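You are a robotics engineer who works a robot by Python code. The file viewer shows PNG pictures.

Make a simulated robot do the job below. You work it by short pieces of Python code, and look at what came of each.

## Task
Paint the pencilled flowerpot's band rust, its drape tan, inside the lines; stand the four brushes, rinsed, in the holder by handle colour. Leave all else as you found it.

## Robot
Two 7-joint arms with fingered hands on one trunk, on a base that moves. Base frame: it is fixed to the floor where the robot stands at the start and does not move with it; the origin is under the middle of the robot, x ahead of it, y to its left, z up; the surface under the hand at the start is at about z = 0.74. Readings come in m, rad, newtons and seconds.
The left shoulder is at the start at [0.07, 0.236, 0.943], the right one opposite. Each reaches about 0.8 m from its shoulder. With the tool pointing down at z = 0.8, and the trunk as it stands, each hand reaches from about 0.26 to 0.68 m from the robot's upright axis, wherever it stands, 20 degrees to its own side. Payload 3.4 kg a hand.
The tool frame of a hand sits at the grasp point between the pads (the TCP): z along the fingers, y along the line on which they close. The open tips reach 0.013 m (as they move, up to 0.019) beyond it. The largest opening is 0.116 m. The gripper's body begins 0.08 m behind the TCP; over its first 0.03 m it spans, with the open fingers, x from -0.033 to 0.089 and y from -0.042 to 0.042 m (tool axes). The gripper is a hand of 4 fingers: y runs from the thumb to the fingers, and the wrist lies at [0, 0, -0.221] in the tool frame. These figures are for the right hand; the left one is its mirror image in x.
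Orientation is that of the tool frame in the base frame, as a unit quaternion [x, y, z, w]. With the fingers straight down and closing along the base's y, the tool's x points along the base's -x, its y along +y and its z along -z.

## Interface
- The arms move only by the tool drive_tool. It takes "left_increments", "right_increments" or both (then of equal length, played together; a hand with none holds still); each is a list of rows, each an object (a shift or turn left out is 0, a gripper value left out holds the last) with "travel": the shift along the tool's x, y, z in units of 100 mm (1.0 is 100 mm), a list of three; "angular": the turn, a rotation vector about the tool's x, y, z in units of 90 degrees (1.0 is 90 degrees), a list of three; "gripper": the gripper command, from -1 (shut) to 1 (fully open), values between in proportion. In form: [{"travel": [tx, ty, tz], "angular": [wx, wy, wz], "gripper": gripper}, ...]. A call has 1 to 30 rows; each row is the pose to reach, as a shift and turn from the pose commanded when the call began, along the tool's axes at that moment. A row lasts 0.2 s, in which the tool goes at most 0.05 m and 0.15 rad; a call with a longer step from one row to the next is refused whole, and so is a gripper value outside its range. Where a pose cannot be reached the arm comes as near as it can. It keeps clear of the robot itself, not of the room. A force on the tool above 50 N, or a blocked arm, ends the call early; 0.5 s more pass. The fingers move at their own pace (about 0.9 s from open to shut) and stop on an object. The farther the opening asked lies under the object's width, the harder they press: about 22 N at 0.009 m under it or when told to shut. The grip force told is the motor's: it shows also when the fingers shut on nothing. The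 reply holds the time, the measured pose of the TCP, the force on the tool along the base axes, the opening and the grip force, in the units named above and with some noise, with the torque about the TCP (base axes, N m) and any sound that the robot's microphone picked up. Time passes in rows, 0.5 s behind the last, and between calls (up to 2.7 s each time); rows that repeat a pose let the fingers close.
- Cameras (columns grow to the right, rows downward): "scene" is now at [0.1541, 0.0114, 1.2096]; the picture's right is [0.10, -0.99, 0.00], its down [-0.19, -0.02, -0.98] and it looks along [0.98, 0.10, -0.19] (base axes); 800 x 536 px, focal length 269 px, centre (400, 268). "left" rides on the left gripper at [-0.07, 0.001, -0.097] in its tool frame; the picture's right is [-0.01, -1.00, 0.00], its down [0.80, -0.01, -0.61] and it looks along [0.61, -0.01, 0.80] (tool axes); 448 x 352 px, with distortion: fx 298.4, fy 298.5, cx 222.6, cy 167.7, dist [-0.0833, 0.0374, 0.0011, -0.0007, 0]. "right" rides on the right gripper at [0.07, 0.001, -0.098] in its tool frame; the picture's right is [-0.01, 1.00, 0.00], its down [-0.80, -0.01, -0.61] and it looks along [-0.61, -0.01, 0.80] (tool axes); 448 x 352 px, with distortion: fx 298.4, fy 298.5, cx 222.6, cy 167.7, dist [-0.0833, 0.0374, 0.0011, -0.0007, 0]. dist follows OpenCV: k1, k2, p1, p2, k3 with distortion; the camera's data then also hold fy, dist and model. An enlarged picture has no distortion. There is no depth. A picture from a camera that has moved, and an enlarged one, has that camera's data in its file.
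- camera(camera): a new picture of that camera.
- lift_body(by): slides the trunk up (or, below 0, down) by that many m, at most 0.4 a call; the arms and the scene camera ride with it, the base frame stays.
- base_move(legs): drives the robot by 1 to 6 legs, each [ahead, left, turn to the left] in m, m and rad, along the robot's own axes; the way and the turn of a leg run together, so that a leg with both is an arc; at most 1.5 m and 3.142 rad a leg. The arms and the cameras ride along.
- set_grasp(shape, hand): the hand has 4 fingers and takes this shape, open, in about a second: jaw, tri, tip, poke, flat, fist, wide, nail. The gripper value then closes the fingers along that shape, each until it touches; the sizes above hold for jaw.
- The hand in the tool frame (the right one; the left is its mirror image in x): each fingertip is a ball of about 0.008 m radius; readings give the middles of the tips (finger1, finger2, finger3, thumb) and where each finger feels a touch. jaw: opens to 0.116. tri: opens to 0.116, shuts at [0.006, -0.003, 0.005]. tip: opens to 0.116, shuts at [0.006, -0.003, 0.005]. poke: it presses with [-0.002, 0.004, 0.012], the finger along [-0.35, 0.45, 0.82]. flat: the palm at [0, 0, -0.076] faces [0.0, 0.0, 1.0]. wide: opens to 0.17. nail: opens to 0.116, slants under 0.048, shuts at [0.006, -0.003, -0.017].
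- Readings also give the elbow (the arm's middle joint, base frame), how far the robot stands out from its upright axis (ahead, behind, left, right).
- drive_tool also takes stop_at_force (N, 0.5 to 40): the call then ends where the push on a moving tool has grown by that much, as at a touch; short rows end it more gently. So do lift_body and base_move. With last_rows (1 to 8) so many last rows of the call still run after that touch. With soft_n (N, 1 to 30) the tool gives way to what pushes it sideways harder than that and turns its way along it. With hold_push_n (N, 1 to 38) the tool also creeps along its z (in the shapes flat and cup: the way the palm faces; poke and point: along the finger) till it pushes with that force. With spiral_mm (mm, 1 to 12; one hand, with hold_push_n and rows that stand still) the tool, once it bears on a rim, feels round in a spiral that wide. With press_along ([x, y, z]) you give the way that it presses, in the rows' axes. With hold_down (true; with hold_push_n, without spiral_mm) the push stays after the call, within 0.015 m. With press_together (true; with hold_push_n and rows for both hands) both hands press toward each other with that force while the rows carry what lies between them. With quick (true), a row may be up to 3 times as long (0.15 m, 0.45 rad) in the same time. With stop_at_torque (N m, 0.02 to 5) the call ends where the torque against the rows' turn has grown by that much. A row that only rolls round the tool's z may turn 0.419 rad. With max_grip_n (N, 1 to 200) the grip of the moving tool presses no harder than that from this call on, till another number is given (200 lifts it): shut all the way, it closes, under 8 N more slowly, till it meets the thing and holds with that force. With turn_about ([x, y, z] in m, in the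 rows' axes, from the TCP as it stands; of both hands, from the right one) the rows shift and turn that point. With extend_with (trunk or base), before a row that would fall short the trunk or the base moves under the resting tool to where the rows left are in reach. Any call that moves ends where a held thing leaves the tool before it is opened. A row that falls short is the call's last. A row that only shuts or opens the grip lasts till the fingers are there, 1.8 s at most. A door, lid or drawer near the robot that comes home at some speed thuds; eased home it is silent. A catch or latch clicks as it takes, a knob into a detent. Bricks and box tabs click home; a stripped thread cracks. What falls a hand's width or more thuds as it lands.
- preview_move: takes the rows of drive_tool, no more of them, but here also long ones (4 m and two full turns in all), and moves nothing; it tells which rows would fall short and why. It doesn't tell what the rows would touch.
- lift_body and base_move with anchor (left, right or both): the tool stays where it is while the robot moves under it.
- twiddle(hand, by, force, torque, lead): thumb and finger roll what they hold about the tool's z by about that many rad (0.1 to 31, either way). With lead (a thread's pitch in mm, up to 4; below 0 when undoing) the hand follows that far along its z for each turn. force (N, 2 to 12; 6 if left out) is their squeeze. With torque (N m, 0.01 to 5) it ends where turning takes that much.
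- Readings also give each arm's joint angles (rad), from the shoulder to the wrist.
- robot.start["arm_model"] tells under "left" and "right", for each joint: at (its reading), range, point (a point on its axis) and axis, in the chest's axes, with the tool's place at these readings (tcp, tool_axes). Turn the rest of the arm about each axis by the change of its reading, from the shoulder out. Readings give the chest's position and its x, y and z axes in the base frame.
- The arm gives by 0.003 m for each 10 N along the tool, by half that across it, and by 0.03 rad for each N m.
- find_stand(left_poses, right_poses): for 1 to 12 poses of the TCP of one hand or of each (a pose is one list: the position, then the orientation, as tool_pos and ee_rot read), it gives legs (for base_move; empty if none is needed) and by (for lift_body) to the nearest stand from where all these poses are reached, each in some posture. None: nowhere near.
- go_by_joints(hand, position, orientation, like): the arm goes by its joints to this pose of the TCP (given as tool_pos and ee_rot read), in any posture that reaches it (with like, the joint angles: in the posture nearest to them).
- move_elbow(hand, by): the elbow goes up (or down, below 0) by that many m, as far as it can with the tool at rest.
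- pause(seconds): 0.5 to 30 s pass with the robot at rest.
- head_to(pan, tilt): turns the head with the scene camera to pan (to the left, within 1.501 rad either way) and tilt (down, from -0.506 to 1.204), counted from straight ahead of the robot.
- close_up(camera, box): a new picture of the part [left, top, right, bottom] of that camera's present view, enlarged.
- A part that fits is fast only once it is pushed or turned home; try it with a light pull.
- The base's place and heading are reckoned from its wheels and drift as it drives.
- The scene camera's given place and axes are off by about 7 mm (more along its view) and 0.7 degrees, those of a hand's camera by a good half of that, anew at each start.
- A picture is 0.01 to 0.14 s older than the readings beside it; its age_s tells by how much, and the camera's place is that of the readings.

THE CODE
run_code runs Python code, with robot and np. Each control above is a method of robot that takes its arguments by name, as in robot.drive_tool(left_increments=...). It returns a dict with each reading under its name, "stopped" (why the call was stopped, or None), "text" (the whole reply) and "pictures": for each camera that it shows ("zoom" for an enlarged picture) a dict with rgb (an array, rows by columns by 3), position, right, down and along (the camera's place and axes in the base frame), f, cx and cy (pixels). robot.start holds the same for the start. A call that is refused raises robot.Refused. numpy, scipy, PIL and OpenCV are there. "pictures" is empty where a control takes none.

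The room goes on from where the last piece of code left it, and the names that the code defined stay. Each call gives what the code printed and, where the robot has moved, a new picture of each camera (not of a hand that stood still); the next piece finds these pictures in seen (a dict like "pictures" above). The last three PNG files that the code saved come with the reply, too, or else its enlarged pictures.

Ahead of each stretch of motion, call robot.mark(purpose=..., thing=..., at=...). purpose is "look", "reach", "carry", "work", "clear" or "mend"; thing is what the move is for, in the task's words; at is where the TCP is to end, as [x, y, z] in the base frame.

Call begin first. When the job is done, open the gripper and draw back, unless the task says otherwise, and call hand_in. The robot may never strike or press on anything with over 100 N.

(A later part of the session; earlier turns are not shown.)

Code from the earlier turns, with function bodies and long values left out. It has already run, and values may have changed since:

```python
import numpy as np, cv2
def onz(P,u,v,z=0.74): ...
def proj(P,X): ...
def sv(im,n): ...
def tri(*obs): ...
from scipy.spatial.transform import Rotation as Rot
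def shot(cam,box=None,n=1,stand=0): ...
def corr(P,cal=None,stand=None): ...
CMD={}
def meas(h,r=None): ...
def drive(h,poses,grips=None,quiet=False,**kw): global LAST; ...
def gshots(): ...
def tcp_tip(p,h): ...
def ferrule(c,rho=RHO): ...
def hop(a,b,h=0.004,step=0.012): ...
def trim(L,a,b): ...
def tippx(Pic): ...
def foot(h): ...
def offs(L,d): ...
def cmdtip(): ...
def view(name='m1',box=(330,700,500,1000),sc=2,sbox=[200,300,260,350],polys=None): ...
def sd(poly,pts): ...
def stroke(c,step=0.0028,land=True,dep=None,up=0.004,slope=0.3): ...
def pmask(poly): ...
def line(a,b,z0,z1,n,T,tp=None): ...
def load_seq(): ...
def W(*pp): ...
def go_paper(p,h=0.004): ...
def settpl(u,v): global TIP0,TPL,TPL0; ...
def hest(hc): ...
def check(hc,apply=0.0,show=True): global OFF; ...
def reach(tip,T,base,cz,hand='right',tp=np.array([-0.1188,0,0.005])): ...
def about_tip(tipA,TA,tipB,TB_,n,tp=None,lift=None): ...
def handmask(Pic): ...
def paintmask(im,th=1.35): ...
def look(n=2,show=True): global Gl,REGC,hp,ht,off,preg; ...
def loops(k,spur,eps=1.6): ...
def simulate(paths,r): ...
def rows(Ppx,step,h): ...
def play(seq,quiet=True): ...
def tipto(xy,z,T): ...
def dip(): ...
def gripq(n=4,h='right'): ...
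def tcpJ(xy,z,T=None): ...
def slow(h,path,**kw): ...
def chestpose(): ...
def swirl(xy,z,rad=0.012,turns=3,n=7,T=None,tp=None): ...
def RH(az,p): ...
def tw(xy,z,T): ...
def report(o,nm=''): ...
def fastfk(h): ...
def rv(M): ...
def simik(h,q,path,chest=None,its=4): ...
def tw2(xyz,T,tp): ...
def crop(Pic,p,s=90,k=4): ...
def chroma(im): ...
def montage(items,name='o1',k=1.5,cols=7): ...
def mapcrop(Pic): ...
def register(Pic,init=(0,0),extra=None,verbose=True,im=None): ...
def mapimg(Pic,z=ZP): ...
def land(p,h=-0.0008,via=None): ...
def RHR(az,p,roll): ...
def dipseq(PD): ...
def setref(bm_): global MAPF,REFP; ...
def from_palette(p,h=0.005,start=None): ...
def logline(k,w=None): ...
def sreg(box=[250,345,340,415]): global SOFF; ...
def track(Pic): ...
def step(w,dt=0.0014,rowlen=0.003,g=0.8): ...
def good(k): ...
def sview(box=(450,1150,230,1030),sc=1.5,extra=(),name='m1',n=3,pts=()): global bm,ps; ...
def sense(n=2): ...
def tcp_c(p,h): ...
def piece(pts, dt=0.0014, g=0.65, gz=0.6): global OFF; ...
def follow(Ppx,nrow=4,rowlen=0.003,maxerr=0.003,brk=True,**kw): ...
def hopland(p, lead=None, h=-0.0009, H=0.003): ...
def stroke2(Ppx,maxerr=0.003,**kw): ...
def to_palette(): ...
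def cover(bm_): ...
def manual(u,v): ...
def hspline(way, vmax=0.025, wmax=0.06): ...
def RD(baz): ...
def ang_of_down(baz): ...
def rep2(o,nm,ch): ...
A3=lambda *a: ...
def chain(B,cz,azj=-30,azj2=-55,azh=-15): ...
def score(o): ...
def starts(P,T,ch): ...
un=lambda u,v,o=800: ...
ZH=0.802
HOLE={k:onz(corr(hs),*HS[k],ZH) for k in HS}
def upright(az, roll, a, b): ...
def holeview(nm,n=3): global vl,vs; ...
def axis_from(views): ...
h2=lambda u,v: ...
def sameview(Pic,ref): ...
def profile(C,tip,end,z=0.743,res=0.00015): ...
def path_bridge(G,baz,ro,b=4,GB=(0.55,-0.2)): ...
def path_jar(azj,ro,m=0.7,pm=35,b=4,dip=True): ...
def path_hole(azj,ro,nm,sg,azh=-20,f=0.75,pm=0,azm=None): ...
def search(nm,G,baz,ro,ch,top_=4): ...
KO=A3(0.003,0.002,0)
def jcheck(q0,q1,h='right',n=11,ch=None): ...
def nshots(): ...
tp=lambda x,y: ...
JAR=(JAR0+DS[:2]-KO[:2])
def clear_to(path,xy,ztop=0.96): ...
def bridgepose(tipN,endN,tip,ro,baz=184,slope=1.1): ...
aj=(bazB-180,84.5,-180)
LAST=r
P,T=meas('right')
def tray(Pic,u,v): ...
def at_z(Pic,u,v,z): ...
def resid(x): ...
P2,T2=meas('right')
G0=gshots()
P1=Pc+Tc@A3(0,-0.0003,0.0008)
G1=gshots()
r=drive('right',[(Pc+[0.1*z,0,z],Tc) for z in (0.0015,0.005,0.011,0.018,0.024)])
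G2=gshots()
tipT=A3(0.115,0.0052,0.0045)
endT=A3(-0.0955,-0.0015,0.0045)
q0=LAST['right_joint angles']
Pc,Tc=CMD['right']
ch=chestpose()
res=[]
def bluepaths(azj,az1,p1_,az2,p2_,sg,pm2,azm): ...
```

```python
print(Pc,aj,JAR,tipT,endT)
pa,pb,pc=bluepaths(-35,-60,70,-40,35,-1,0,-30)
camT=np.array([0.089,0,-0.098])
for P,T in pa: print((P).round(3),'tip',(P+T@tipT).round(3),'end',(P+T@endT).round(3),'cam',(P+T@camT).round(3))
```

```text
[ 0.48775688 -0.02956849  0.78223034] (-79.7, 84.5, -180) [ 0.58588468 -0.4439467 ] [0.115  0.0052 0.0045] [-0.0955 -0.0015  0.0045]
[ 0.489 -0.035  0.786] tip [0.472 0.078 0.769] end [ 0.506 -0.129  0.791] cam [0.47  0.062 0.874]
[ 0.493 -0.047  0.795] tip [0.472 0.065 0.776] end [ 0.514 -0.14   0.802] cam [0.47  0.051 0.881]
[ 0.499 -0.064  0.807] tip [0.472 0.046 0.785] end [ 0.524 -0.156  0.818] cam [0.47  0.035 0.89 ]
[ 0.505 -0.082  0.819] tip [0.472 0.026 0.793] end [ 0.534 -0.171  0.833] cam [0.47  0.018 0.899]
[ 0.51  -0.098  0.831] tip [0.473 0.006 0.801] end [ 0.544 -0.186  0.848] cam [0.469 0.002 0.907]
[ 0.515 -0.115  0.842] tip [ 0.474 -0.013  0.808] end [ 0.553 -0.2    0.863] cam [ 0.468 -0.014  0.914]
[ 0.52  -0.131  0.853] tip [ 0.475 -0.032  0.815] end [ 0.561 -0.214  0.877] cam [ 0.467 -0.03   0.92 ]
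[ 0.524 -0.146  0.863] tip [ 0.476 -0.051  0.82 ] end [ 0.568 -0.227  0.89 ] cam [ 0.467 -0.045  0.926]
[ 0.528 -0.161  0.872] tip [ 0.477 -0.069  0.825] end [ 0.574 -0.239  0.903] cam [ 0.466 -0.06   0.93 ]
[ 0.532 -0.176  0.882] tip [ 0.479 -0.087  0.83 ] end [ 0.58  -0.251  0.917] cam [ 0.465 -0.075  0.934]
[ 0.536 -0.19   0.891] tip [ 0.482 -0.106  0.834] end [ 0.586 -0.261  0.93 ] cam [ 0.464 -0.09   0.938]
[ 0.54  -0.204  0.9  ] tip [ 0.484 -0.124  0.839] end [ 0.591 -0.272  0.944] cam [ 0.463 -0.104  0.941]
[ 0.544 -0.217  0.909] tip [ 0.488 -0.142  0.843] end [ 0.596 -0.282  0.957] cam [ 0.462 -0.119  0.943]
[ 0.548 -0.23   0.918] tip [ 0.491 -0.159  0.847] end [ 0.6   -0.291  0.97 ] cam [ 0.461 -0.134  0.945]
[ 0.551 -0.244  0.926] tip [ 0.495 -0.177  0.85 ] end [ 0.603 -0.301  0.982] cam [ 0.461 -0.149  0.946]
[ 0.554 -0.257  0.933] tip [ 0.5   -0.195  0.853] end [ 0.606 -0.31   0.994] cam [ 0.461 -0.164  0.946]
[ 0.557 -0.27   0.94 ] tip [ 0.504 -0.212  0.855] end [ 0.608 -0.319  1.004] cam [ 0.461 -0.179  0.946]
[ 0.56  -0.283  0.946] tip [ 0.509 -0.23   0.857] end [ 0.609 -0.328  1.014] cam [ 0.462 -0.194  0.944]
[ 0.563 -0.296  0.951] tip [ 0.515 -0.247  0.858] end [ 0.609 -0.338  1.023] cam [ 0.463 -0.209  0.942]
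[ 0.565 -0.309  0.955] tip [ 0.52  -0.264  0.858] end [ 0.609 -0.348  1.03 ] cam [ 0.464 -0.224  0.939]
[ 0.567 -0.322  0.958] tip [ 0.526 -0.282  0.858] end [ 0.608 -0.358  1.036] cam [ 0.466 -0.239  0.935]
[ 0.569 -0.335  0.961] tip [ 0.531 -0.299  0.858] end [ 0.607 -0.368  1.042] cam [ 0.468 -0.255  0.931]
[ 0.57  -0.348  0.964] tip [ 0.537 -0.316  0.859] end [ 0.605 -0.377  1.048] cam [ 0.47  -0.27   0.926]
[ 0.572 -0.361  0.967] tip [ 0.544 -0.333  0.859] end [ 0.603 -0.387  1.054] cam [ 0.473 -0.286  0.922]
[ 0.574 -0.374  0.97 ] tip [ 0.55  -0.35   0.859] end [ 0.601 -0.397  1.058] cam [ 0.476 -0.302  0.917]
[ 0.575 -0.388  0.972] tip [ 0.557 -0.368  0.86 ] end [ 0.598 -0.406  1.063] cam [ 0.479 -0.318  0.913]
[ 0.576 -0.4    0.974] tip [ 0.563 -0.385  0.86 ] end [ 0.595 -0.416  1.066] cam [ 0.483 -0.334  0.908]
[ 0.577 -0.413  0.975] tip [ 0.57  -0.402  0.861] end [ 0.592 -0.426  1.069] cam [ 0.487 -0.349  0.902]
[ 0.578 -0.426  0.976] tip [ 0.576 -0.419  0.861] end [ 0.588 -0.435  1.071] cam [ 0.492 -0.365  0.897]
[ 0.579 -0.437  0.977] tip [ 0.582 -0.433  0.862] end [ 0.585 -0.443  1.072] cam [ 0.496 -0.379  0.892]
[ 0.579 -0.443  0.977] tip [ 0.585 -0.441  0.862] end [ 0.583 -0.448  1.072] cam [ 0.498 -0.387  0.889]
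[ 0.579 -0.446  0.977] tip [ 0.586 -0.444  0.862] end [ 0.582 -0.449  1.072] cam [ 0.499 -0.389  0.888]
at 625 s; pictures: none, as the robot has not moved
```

```python
s=shot('scene',None,2); sv(cv2.resize(s['rgb'],None,fx=1.6,fy=1.6,interpolation=cv2.INTER_CUBIC),'o1'); r_=shot('right',None,2); sv(cv2.resize(r_['rgb'],None,fx=2,fy=2),'o2')
```

```text
at 625 s; pictures: o1.png, o2.png
```

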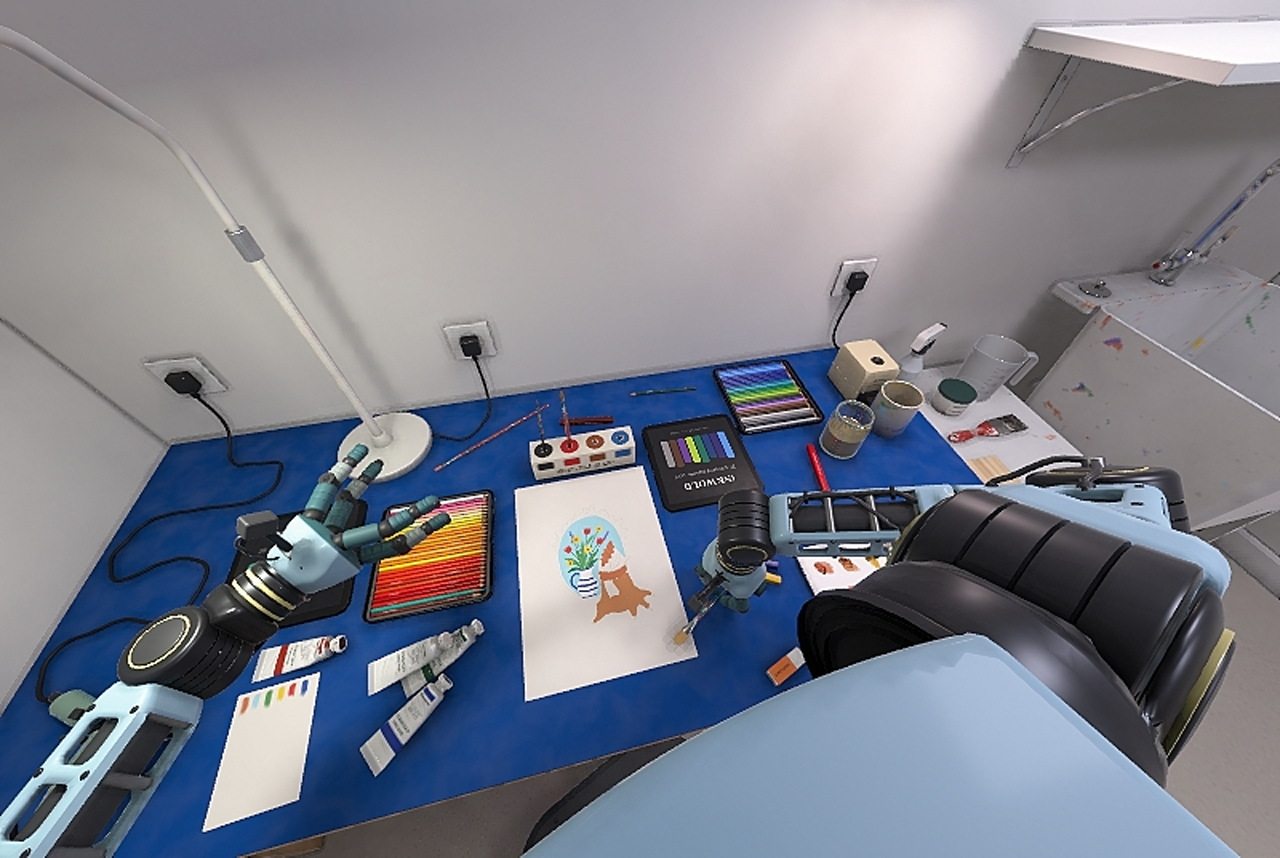

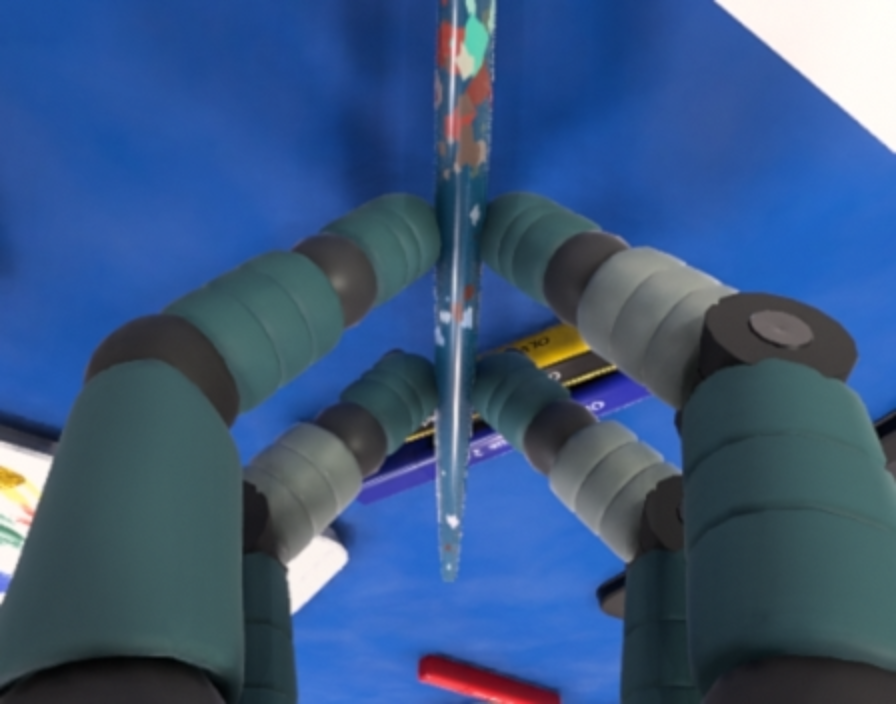

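```python
robot.mark(purpose='carry',thing='blue brush to the water jar',at=pa[-1][0].tolist())
r=slow('right',pa); gripq()
TJ=pa[-1][1]
s=shot('scene',None,1); u=proj(corr(s),np.r_[JAR+KO[:2],0.86]); print(u)
vs=shot('scene',[u[0]-50,u[1]-50,u[0]+50,u[1]+40],3); sv(vs['rgb'],'o1')
ul=proj(corr(shot('left')),np.r_[JAR+KO[:2],0.86]); print(ul)
r_=shot('right',None,2); sv(cv2.resize(r_['rgb'],None,fx=2,fy=2),'o2')
```

```text
t 632.3 stop None pos [ 0.5788 -0.447   0.9741] F [0.1, 0.0, -0.3] M [-0.04, 0.01, 0.02] w 0.0037 gf 3.8 q [0.045, 1.681, -1.33, 1.456, -0.969, -1.208, 1.592] elb [0.31, -0.2227, 1.2527]
   err mm [-0.4 -1.4 -2.9] mrad [ 1.8  0.9 -2.2]
w 0.0037 z offsets mm [np.float64(-0.1), np.float64(-0.5), np.float64(-0.1), np.float64(-0.2)] tips y [ 11.3  11.4 -10.3 -10.3]
[537.2107191  254.38993976]
[397.37038322  61.89381839]
at 632 s; pictures: scene, right, o1.png, o2.png
```

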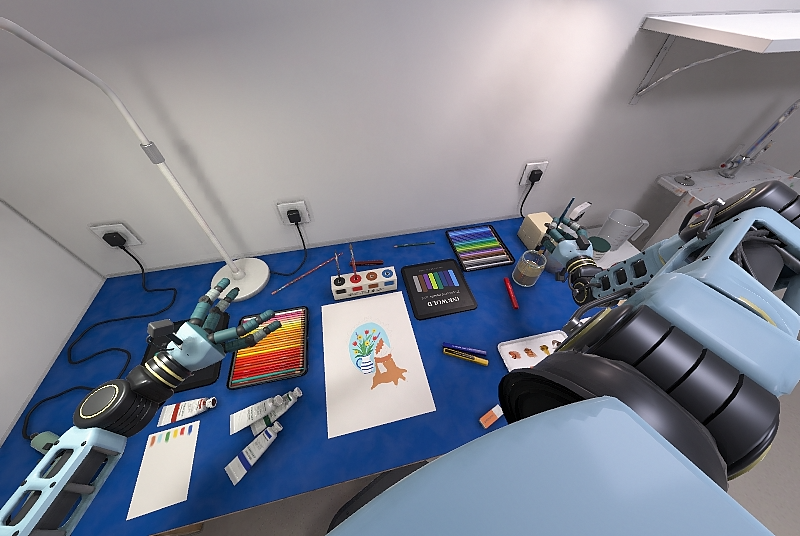

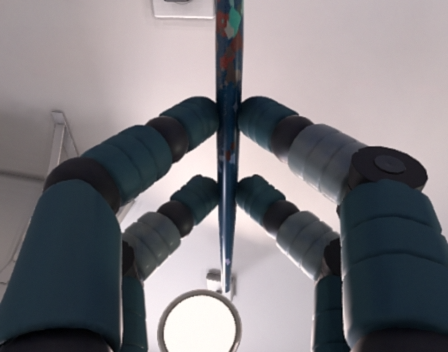

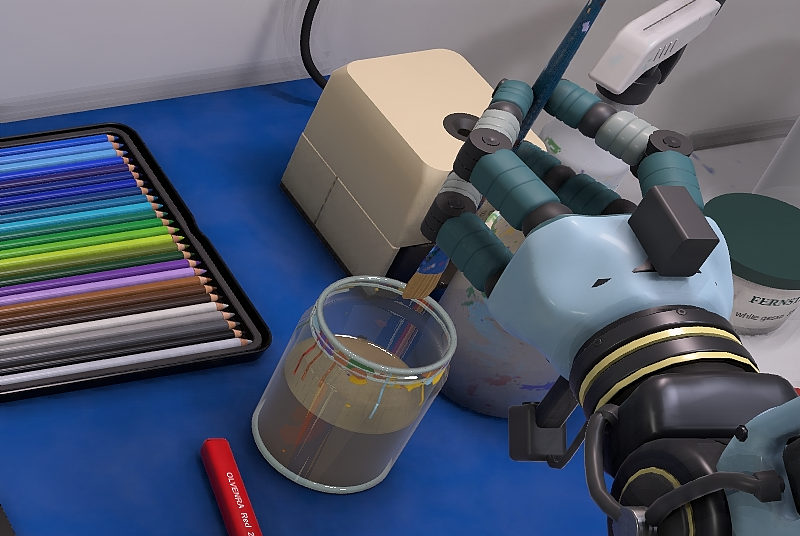

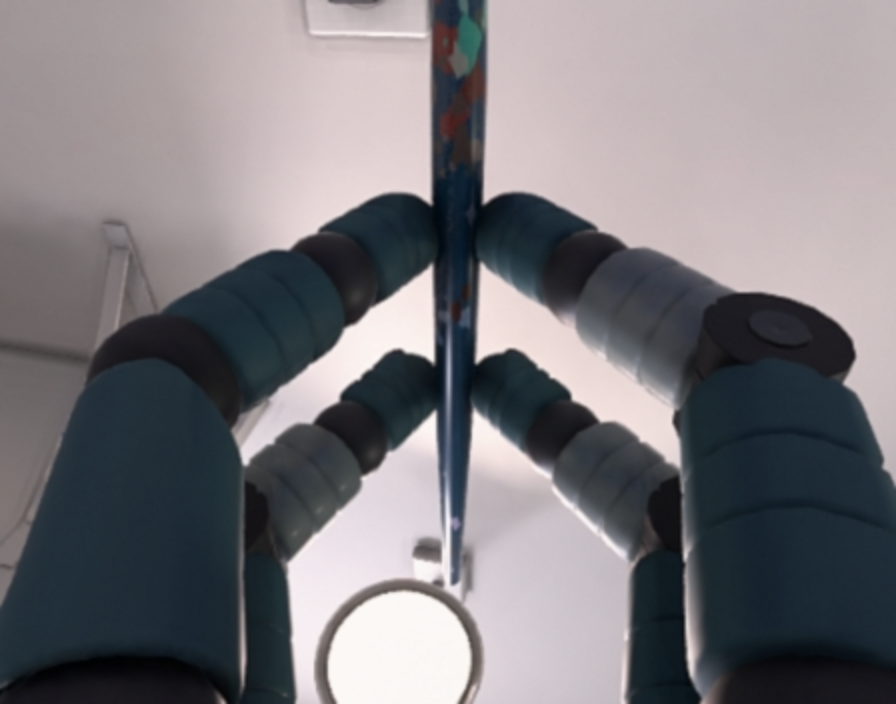

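```python
C=corr(vs); P,T=meas('right')
print('pred tip px',proj(C,P+T@tipT+KO), 'tip on z',onz(C,411,298,(P+T@tipT)[2]))
for uv in [(385,328),(316,318),(456,338),(385,278),(388,378)]: print(uv,onz(C,*uv,0.84).round(4))
# mug from the earlier wide picture
print([ (z,onz(corr(s),900/1.6,393/1.6,z).round(3)) for z in (0.82,0.84,0.86)], onz(corr(s),886/1.6,428/1.6,0.74))
```

```text
pred tip px [403.01681025 301.0138291 ] tip on z [ 0.58741447 -0.44839411  0.85909704]
(385, 328) [ 0.5887 -0.4404  0.84  ]
(316, 318) [ 0.6138 -0.4161  0.84  ]
(456, 338) [ 0.5632 -0.4652  0.84  ]
(385, 278) [ 0.6123 -0.4713  0.84  ]
(388, 378) [ 0.5655 -0.4124  0.84  ]
[(0.82, array([ 0.583, -0.593,  0.82 ])), (0.84, array([ 0.575, -0.567,  0.84 ])), (0.86, array([ 0.568, -0.541,  0.86 ]))] [ 0.5621691  -0.57255714  0.74      ]
at 632 s; pictures: none, as the robot has not moved
```

```python
JB=JAR+A3(0.001,0.006,0)[:2]
robot.mark(purpose='work',thing='rinse the blue brush in the water jar',at=tcpJ(JB,0.770).tolist())
P0=CMD['right'][0]; j=(-35,0,-180)
dn=hspline([(P0,j),(tcpJ(JB,0.835),j),(tcpJ(JB,0.770),j)],vmax=0.018)
r=drive('right',dn+swirl(JB,0.770,0.011,3,7)[:30-len(dn)] if False else dn)
vs=shot('scene',[u[0]-50,u[1]-50,u[0]+50,u[1]+40],3); sv(vs['rgb'],'o1'); gripq()
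```

```text
t 634.2 stop None pos [ 0.5782 -0.4381  0.8838] F [0.0, -0.1, -0.9] M [0.01, -0.01, -0.02] w 0.0037 gf 2.9 q [0.051, 1.335, -1.314, 1.091, -1.066, -1.199, 1.623] elb [0.3153, -0.2097, 1.1601]
   err mm [-2.   1.5 -1.2] mrad [0.4 1.3 1.8]
w 0.0037 z offsets mm [np.float64(0.4), np.float64(-0.3), np.float64(-0.1), np.float64(-0.2)] tips y [ 11.3  11.4 -10.3 -10.3]
at 634 s; pictures: scene, right, o1.png
```

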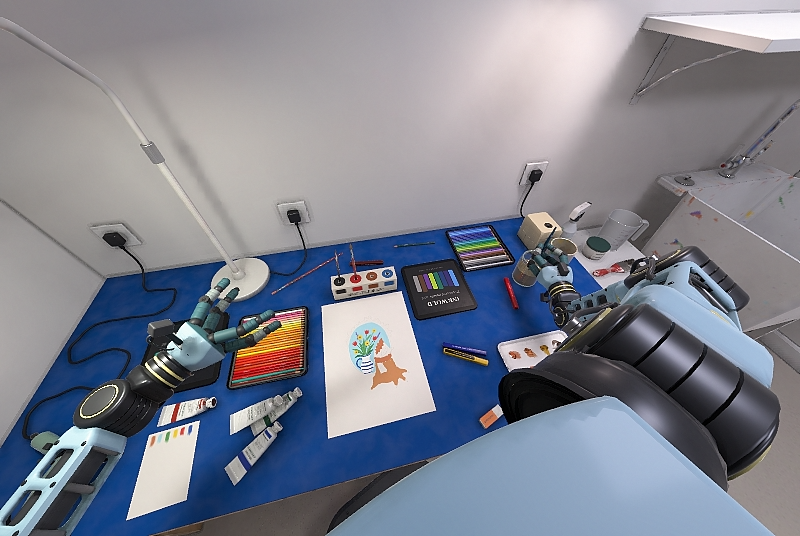

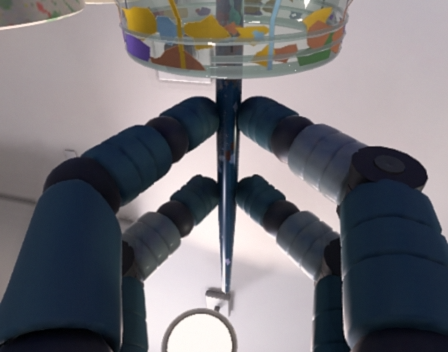

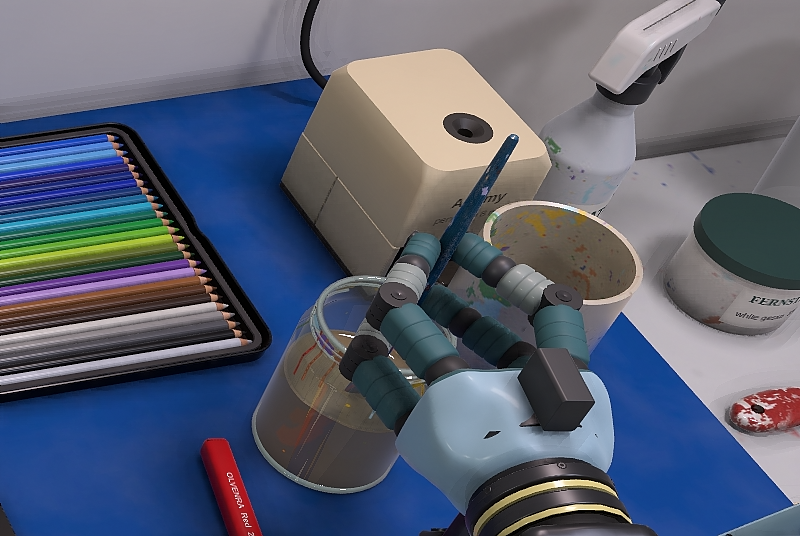

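```python
r=drive('right',swirl(JB,0.770,0.011,4,7)); gripq()
if not r['stopped']:
    up=hspline([(CMD['right'][0],j),(tcpJ(JB,0.868),j)],vmax=0.018); r=drive('right',up); gripq()
    vs=shot('scene',[u[0]-25,u[1]-25,u[0]+25,u[1]+15],3); sv(vs['rgb'],'o1')
```

```text
t 640.1 stop None pos [ 0.5779 -0.4393  0.8842] F [1.2, 0.9, -0.3] M [0.0, 0.0, 0.03] w 0.0037 gf 3.6 q [0.024, 1.335, -1.278, 1.093, -1.073, -1.19, 1.62] elb [0.3127, -0.2096, 1.1599]
   err mm [-2.3  0.3 -0.8] mrad [ 1.3 -0.4 -2.7]
w 0.0037 z offsets mm [np.float64(-0.1), np.float64(-1.0), np.float64(0.0), np.float64(0.1)] tips y [ 11.3  11.4 -10.3 -10.3]
t 642.1 stop None pos [ 0.5764 -0.439   0.9797] F [-0.2, -0.1, -0.7] M [0.01, 0.02, 0.01] w 0.0037 gf 3.6 q [-0.017, 1.709, -1.281, 1.506, -0.946, -1.232, 1.576] elb [0.3145, -0.2209, 1.2604]
   err mm [-3.8  0.6 -3.3] mrad [ 1.3 -0.4 -2.7]
w 0.0037 z offsets mm [np.float64(0.1), np.float64(-0.4), np.float64(-0.8), np.float64(-0.6)] tips y [ 11.3  11.4 -10.3 -10.3]
at 642 s; pictures: scene, right, o1.png
```

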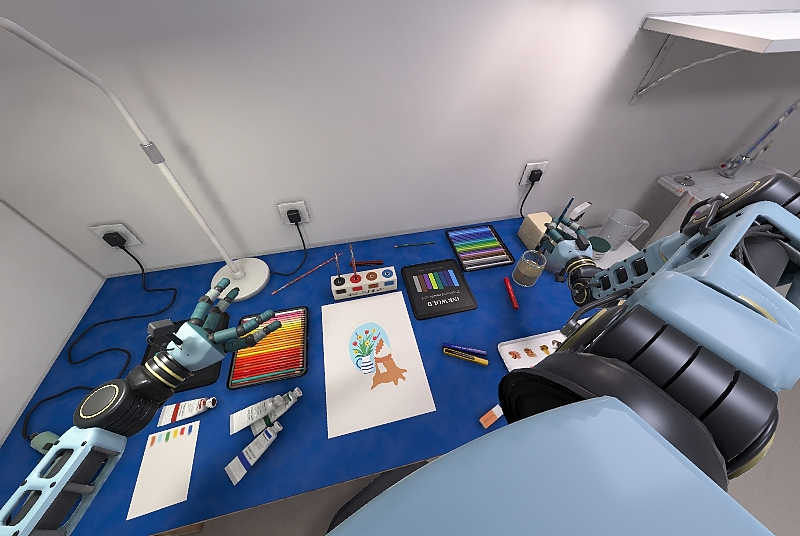

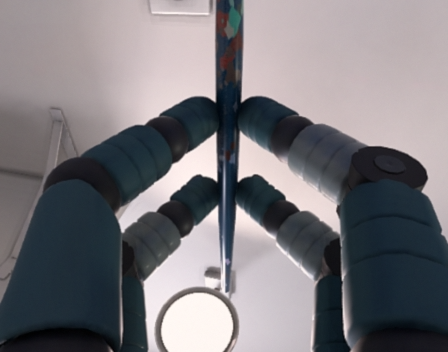

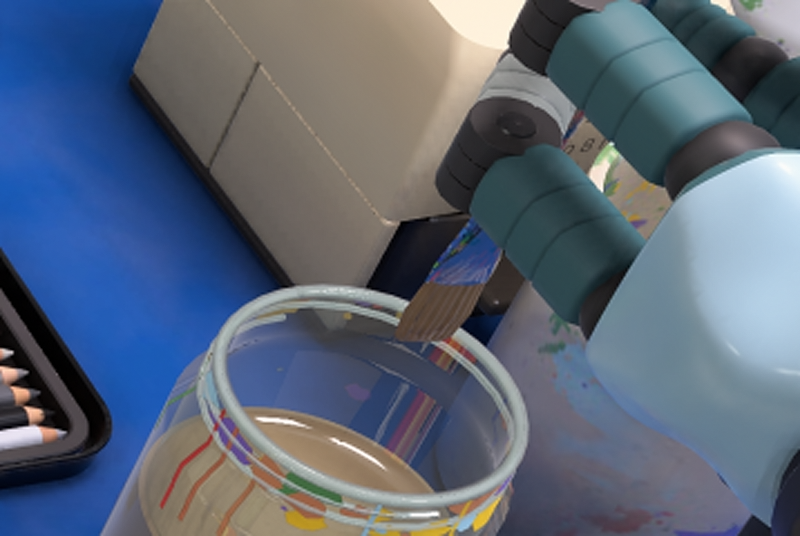

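```python
P0=CMD['right'][0]
hh=upright(-20,-360,tipT,endT); TH=RHR(*hh); PH=HOLE['blue']-KO+[0,0,0.014]-TH@endT; print(hh,PH)
pc=hspline([(P0,j),(A3(0.70,-0.2,0.985),(-30,0,-315)),(PH+[-0.03,-0.012,0.03],(-20,0,hh[2]+2)),(PH,hh)],vmax=0.026,wmax=0.06)
q0=np.array(LAST['right_joints']) if 'right_joints' in LAST else None
print([k for k in LAST.keys()])
for P,T in pc[::2]+[pc[-1]]: print((P).round(3),'tip',(P+T@tipT).round(3),'end',(P+T@endT).round(3),'cam',(P+T@camT).round(3))
print('clear red',clear_to(pc,HOLE['red']),len(pc))
```

```text
(-20, np.float64(-3.6840511329634153e-13), np.float64(-361.8230506730082)) [ 0.81823003 -0.04243725  0.91149938]
['stopped', 'text', 'time', 'left_tool_pos', 'left_ee_rot', 'left_ft_force', 'left_moment', 'left_gripper_width', 'left_grasp_force', 'left_shape', 'left_fingertips', 'left_joint angles', 'left_elbow', 'right_tool_pos', 'right_ee_rot', 'right_ft_force', 'right_moment', 'right_gripper_width', 'right_grasp_force', 'right_shape', 'right_fingertips', 'right_touch', 'right_joint angles', 'right_elbow', "right joints allow a turn about the tool's z of", 'trunk travel left (down, up)', 'robot x, y, heading', 'stands out', 'chest position', 'chest axes', 'head pan, tilt', 'pictures']
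[ 0.58  -0.439  0.983] tip [ 0.586 -0.439  0.868] end [ 0.584 -0.441  1.079] cam [ 0.499 -0.384  0.894]
[ 0.581 -0.434  0.983] tip [ 0.58  -0.444  0.868] end [ 0.591 -0.429  1.078] cam [ 0.495 -0.387  0.895]
[ 0.583 -0.428  0.984] tip [ 0.574 -0.449  0.871] end [ 0.599 -0.413  1.077] cam [ 0.491 -0.389  0.897]
[ 0.586 -0.42   0.984] tip [ 0.569 -0.452  0.874] end [ 0.608 -0.396  1.074] cam [ 0.488 -0.39   0.901]
[ 0.589 -0.412  0.984] tip [ 0.565 -0.455  0.88 ] end [ 0.617 -0.379  1.069] cam [ 0.485 -0.39   0.905]
[ 0.593 -0.403  0.984] tip [ 0.562 -0.456  0.887] end [ 0.627 -0.362  1.064] cam [ 0.484 -0.389  0.911]
[ 0.598 -0.393  0.984] tip [ 0.56  -0.455  0.895] end [ 0.637 -0.344  1.057] cam [ 0.484 -0.386  0.918]
[ 0.603 -0.382  0.984] tip [ 0.56  -0.453  0.904] end [ 0.646 -0.327  1.049] cam [ 0.484 -0.382  0.925]
[ 0.608 -0.371  0.985] tip [ 0.561 -0.449  0.915] end [ 0.656 -0.309  1.04 ] cam [ 0.486 -0.376  0.934]
[ 0.615 -0.359  0.985] tip [ 0.563 -0.443  0.926] end [ 0.665 -0.292  1.031] cam [ 0.489 -0.369  0.943]
[ 0.621 -0.346  0.985] tip [ 0.566 -0.436  0.939] end [ 0.674 -0.275  1.02 ] cam [ 0.494 -0.361  0.953]
[ 0.628 -0.333  0.985] tip [ 0.571 -0.427  0.952] end [ 0.683 -0.258  1.01 ] cam [ 0.499 -0.351  0.963]
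[ 0.635 -0.319  0.985] tip [ 0.577 -0.416  0.965] end [ 0.691 -0.242  0.999] cam [ 0.505 -0.339  0.973]
[ 0.643 -0.305  0.985] tip [ 0.585 -0.404  0.979] end [ 0.699 -0.227  0.987] cam [ 0.513 -0.326  0.984]
[ 0.651 -0.29   0.985] tip [ 0.593 -0.389  0.992] end [ 0.706 -0.212  0.976] cam [ 0.521 -0.312  0.995]
[ 0.659 -0.275  0.985] tip [ 0.603 -0.373  1.006] end [ 0.713 -0.198  0.965] cam [ 0.53  -0.296  1.005]
[ 0.668 -0.259  0.985] tip [ 0.614 -0.355  1.019] end [ 0.719 -0.185  0.954] cam [ 0.54  -0.279  1.015]
[ 0.676 -0.244  0.985] tip [ 0.626 -0.336  1.032] end [ 0.725 -0.172  0.943] cam [ 0.551 -0.261  1.025]
[ 0.685 -0.228  0.985] tip [ 0.638 -0.315  1.044] end [ 0.73  -0.161  0.934] cam [ 0.563 -0.241  1.034]
[ 0.694 -0.212  0.985] tip [ 0.652 -0.293  1.055] end [ 0.735 -0.15   0.924] cam [ 0.575 -0.221  1.042]
[ 0.703 -0.195  0.985] tip [ 0.666 -0.269  1.066] end [ 0.739 -0.14   0.916] cam [ 0.587 -0.199  1.05 ]
[ 0.712 -0.175  0.983] tip [ 0.682 -0.24   1.074] end [ 0.743 -0.128  0.907] cam [ 0.601 -0.174  1.056]
[ 0.722 -0.153  0.98 ] tip [ 0.699 -0.207  1.079] end [ 0.746 -0.114  0.896] cam [ 0.615 -0.145  1.059]
[ 0.733 -0.128  0.975] tip [ 0.718 -0.17   1.081] end [ 0.751 -0.099  0.885] cam [ 0.631 -0.115  1.058]
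[ 0.746 -0.104  0.967] tip [ 0.738 -0.134  1.079] end [ 0.759 -0.085  0.875] cam [ 0.648 -0.084  1.054]
[ 0.761 -0.081  0.958] tip [ 0.759 -0.1    1.072] end [ 0.77  -0.072  0.863] cam [ 0.666 -0.055  1.047]
[ 0.78  -0.061  0.947] tip [ 0.781 -0.071  1.061] end [ 0.785 -0.059  0.851] cam [ 0.687 -0.03   1.036]
[ 0.805 -0.047  0.925] tip [ 0.808 -0.051  1.04 ] end [ 0.809 -0.049  0.83 ] cam [ 0.714 -0.012  1.014]
[ 0.818 -0.042  0.911] tip [ 0.822 -0.045  1.027] end [ 0.822 -0.045  0.816] cam [ 0.727 -0.006  1.   ]
[ 0.818 -0.042  0.911] tip [ 0.822 -0.045  1.027] end [ 0.822 -0.045  0.816] cam [ 0.727 -0.006  1.   ]
clear red 0.06242545002875367 57
at 642 s; pictures: none, as the robot has not moved
```

```python
o=simik('right',LAST['right_joint angles'],pc); rep2(o,'pc',None); print(score(o))
if score(o)>0:
    robot.mark(purpose='carry',thing='blue brush to the blue hole of the holder',at=(PH-[0,0,0.067]).tolist())
    r=slow('right',pc); gripq(); holeview('blue')
```

```text
pc             n 57 step 0.10 margin 0.32(j7) q4 1.51..2.00 err 0.0000 elbz 1.06 end [ 0.4   0.8  -1.11  1.53 -1.   -1.13 -2.67] [ 0.4  -0.13  1.06]
0.3162870842717229
t 654.7 stop None pos [ 0.8187 -0.0431  0.9102] F [-0.6, 0.5, -0.3] M [-0.02, 0.02, 0.0] w 0.0037 gf 3.8 q [0.421, 0.801, -1.134, 1.527, -0.997, -1.143, -2.655] elb [0.3997, -0.1283, 1.0646]
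   err mm [ 0.5 -0.7 -1.3] mrad [-0.  -1.4 -3.3]
w 0.0037 z offsets mm [np.float64(0.0), np.float64(0.9), np.float64(-0.5), np.float64(-0.6)] tips y [ 11.3  11.1 -10.3 -10.3]
at 655 s; pictures: scene, right, o1.png, o2.png
```

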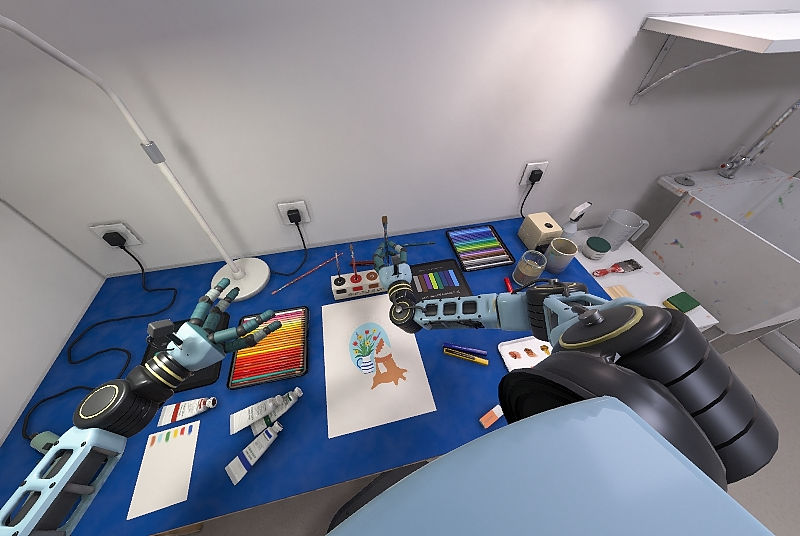

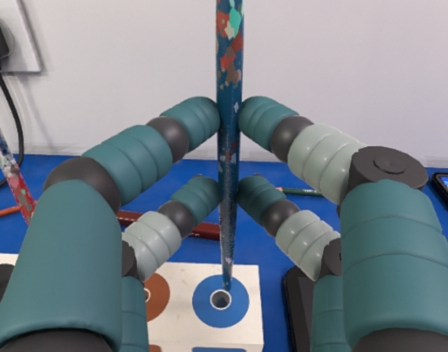

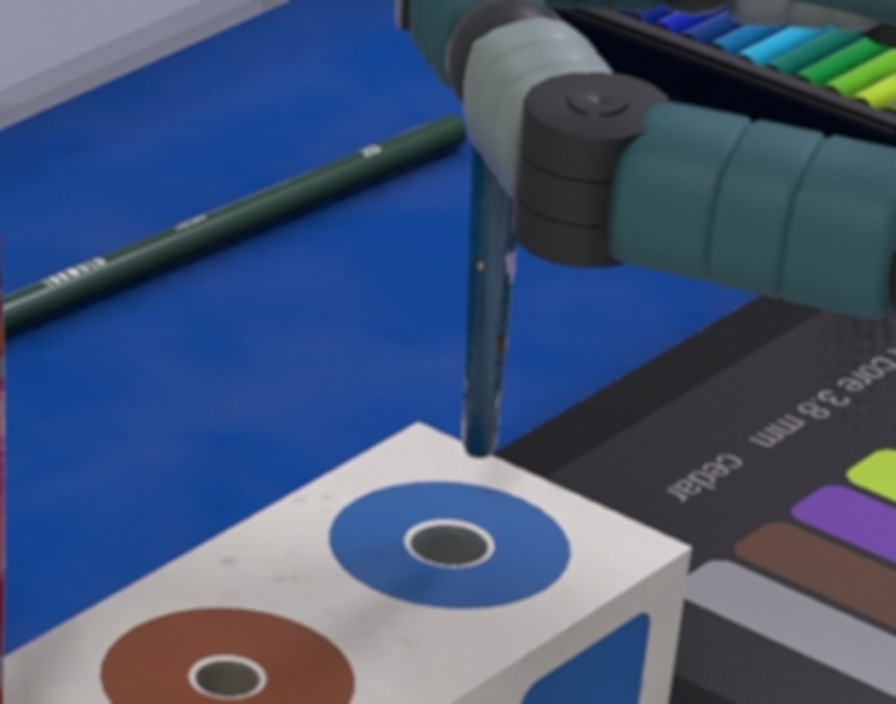

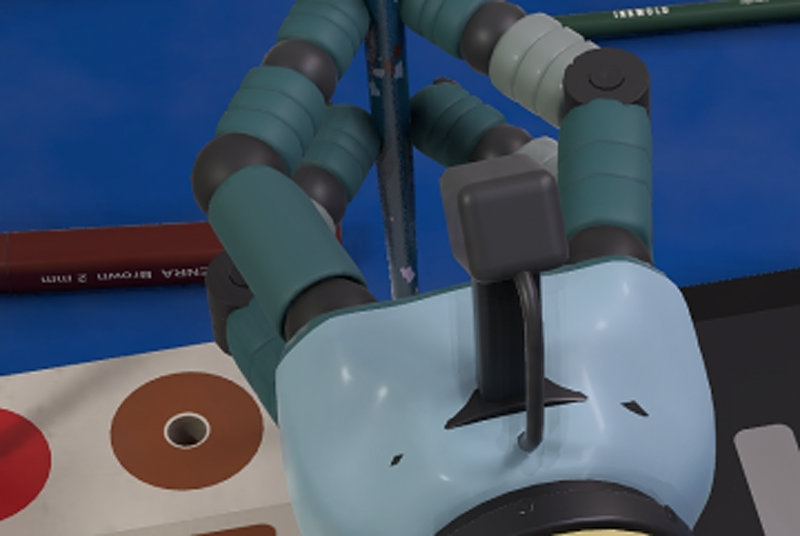

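```python
vr=shot('right',[187,245,262,320],3); sv(cv2.resize(vr['rgb'],None,fx=2,fy=2,interpolation=cv2.INTER_CUBIC),'o2'); print(vr['rgb'].shape)
```

```text
(352, 448, 3)
at 655 s; pictures: o2.png
```

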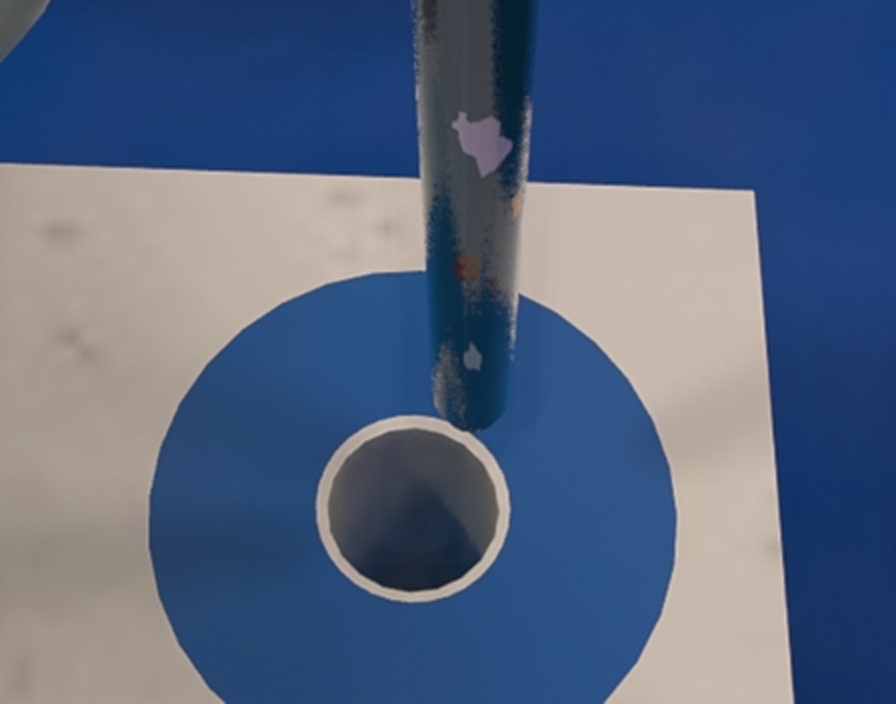

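```python
def tohole(Pic,uv,nm):
    C=corr(Pic); h_=onz(C,*uv,ZH); off=HOLE[nm]-h_; print('off',(off*1000).round(1)); C['position']=C['position']+off; return C
Cl=tohole(vl,(449/2,544/2),'blue'); Cr=tohole(vr,(413/2,509/2),'blue')
ax=axis_from([(Cl,(480/2,440/2),(491/2,230/2)),(Cr,(470/2,395/2),(476/2,30/2))])
for z in (0.802,0.815,0.85,0.87): print(z,((ax(z)-HOLE['blue'][:2])*1000).round(1))
print(tri((Cl,479.5/2,446/2),(Cr,470/2,400/2)),HOLE['blue'])
P,T=meas('right'); print(P+T@endT)
```

```text
off [ 3.  -8.4  0. ]
off [ 4.1 -0.8  0. ]
0.802 [-3.1 -2.8]
0.815 [-2.5 -2.7]
0.85 [-0.8 -2.6]
0.87 [ 0.2 -2.5]
(array([ 0.8226, -0.0462,  0.8177]), [0.0, 0.0]) [ 0.82493231 -0.04342243  0.802     ]
[ 0.82252198 -0.04609801  0.81470574]
at 655 s; pictures: none, as the robot has not moved
```

```python
P,T=meas('right'); Pc_,Tc_=CMD['right']
Eact=A3(0.8226,-0.0462,0.8160)  # scene-like frame
off=A3(0.0041,-0.0008,0)
e2=T.T@(Eact-off-P); print('end in tool',e2)
top2=A3(0,0.0015,0.0047)
hh=upright(-20,-360,top2,e2); TH=RHR(*hh); print(hh)
bias=Pc_-P; print('bias',bias)
PH=HOLE['blue']-off+[0,0,0.004]-TH@e2+bias*[1,1,1]
path=[(Pc_+(PH-Pc_)*f_*A3(1,1,0)+A3(0,0,(PH-Pc_)[2]*g_),Rot.from_matrix(Tc_).__mul__(Rot.from_rotvec(Rot.from_matrix(Tc_.T@TH).as_rotvec()*f_)).as_matrix()) for f_,g_ in ((0.4,0.15),(0.8,0.45),(1,0.8),(1,1))]
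r=drive('right',path); 
holeview('blue'); vr=shot('right',[187,245,262,320],3); sv(cv2.resize(vr['rgb'],None,fx=2,fy=2,interpolation=cv2.INTER_CUBIC),'o2')
```

```text
end in tool [-0.09422423 -0.00072673  0.00048589]
(-20, np.float64(-2.5600919764812495), np.float64(-361.3537753024428))
bias [-0.00046997  0.00066275  0.00129938]
t 655.9 stop None pos [ 0.8167 -0.0403  0.8989] F [-0.8, -0.5, -0.5] M [-0.02, -0.03, -0.01] w 0.0037 gf 3.5 q [0.412, 0.759, -1.152, 1.454, -1.077, -1.169, -2.585] elb [0.4034, -0.1196, 1.0574]
   err mm [ 0.2 -1.4 -2.5] mrad [-1.3  0.5 -4.5]
at 656 s; pictures: scene, right, o1.png, o2.png
```

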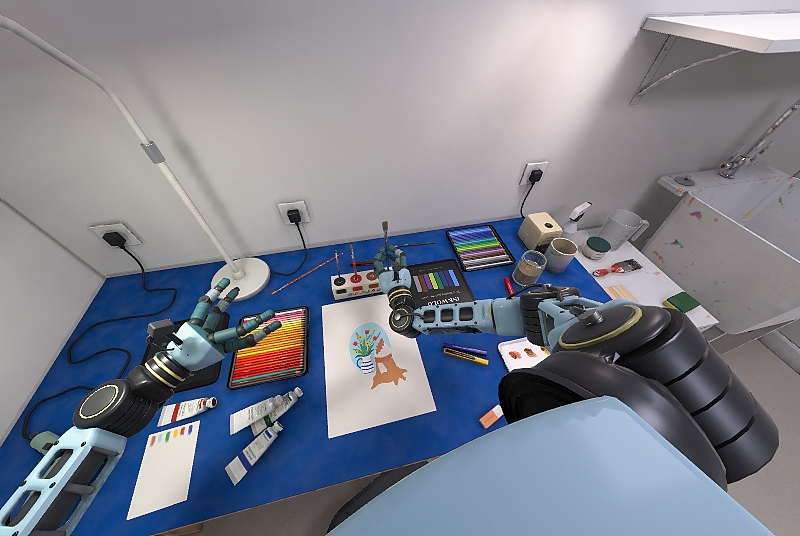

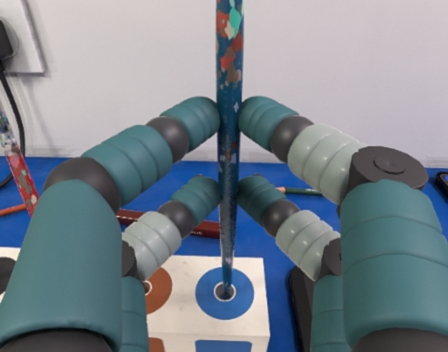

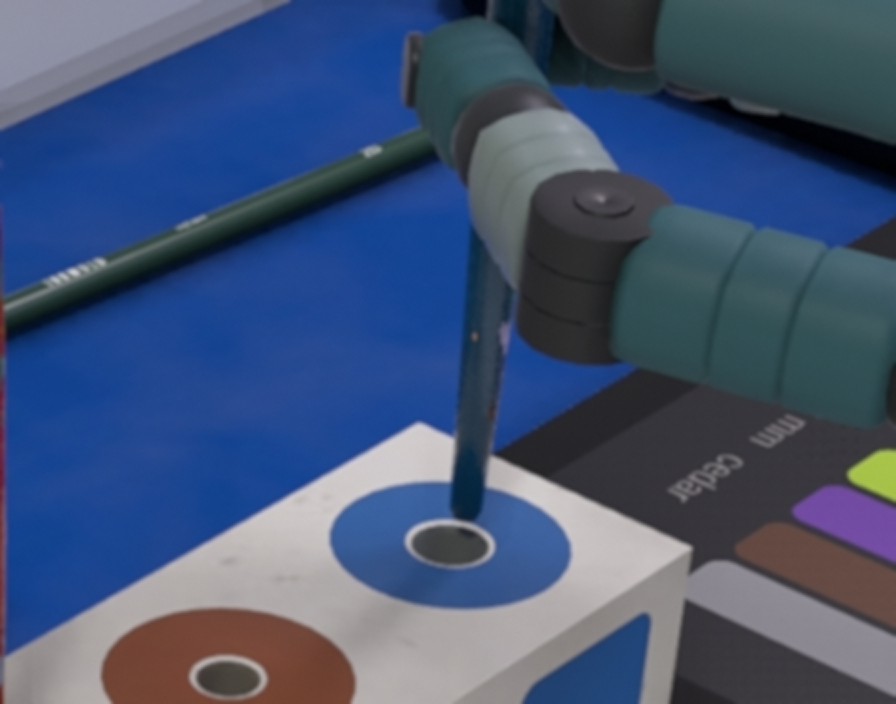

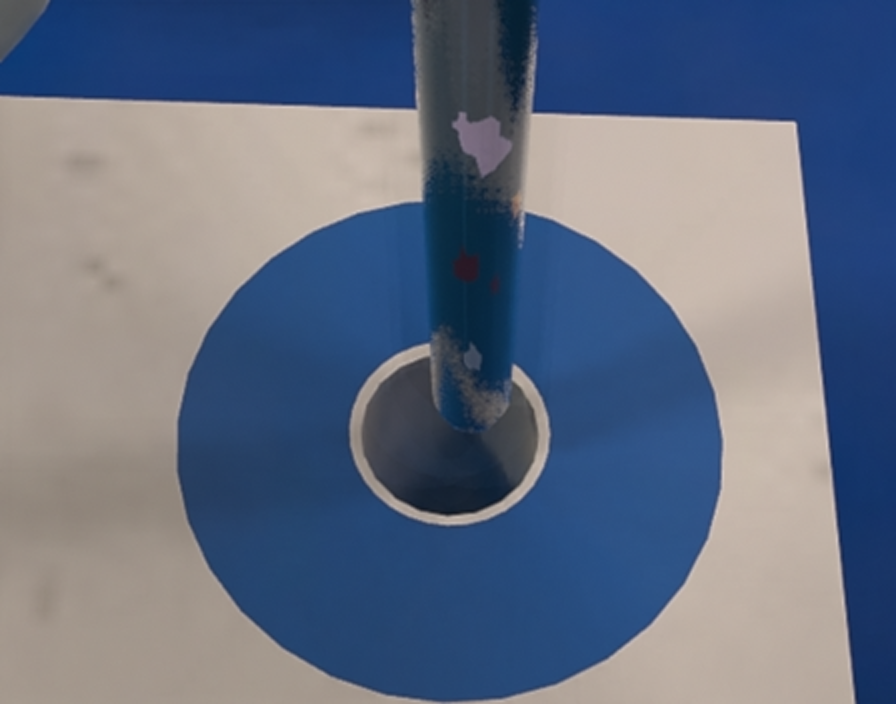

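```python
Cl=tohole(vl,(449/2,544/2),'blue'); Cr=tohole(vr,(450/2,434/2),'blue')
X,_=tri((Cl,466/2,508/2),(Cr,470/2,400/2)); d=HOLE['blue']-X; print(X,d*1000)
Pc_,Tc_=CMD['right']; dd=A3(d[0],d[1],0); depth=(X[2]-0.0015-ZH)+0.054; print(depth)
if np.linalg.norm(dd)<0.003:
    zs=np.r_[0.001,0.003,np.arange(0.007,depth,0.0048),depth]
    r=drive('right',[(Pc_+dd*min(1,(i+1)/2)-[0,0,z],Tc_) for i,z in enumerate(zs)],stop_at_force=3); gripq(); holeview('blue')
```

```text
off [ 2.9 -8.4  0. ]
off [ 4.6 -1.6  0. ]
[ 0.8231 -0.0439  0.8083] [ 1.83231341  0.47757371 -6.3       ]
0.058800000000000026
t 659.2 stop None pos [ 0.817  -0.0401  0.8415] F [-0.4, 0.3, -0.8] M [-0.02, 0.01, -0.01] w 0.0037 gf 3.4 q [0.421, 0.599, -1.201, 1.141, -1.194, -1.152, -2.396] elb [0.412, -0.0799, 1.0352]
   err mm [-1.3 -1.6 -1.1] mrad [ 0.   0.3 -3. ]
w 0.0037 z offsets mm [np.float64(0.7), np.float64(1.0), np.float64(-0.5), np.float64(-0.5)] tips y [ 11.3  11.1 -10.3 -10.3]
at 659 s; pictures: scene, right, o1.png, o2.png
```

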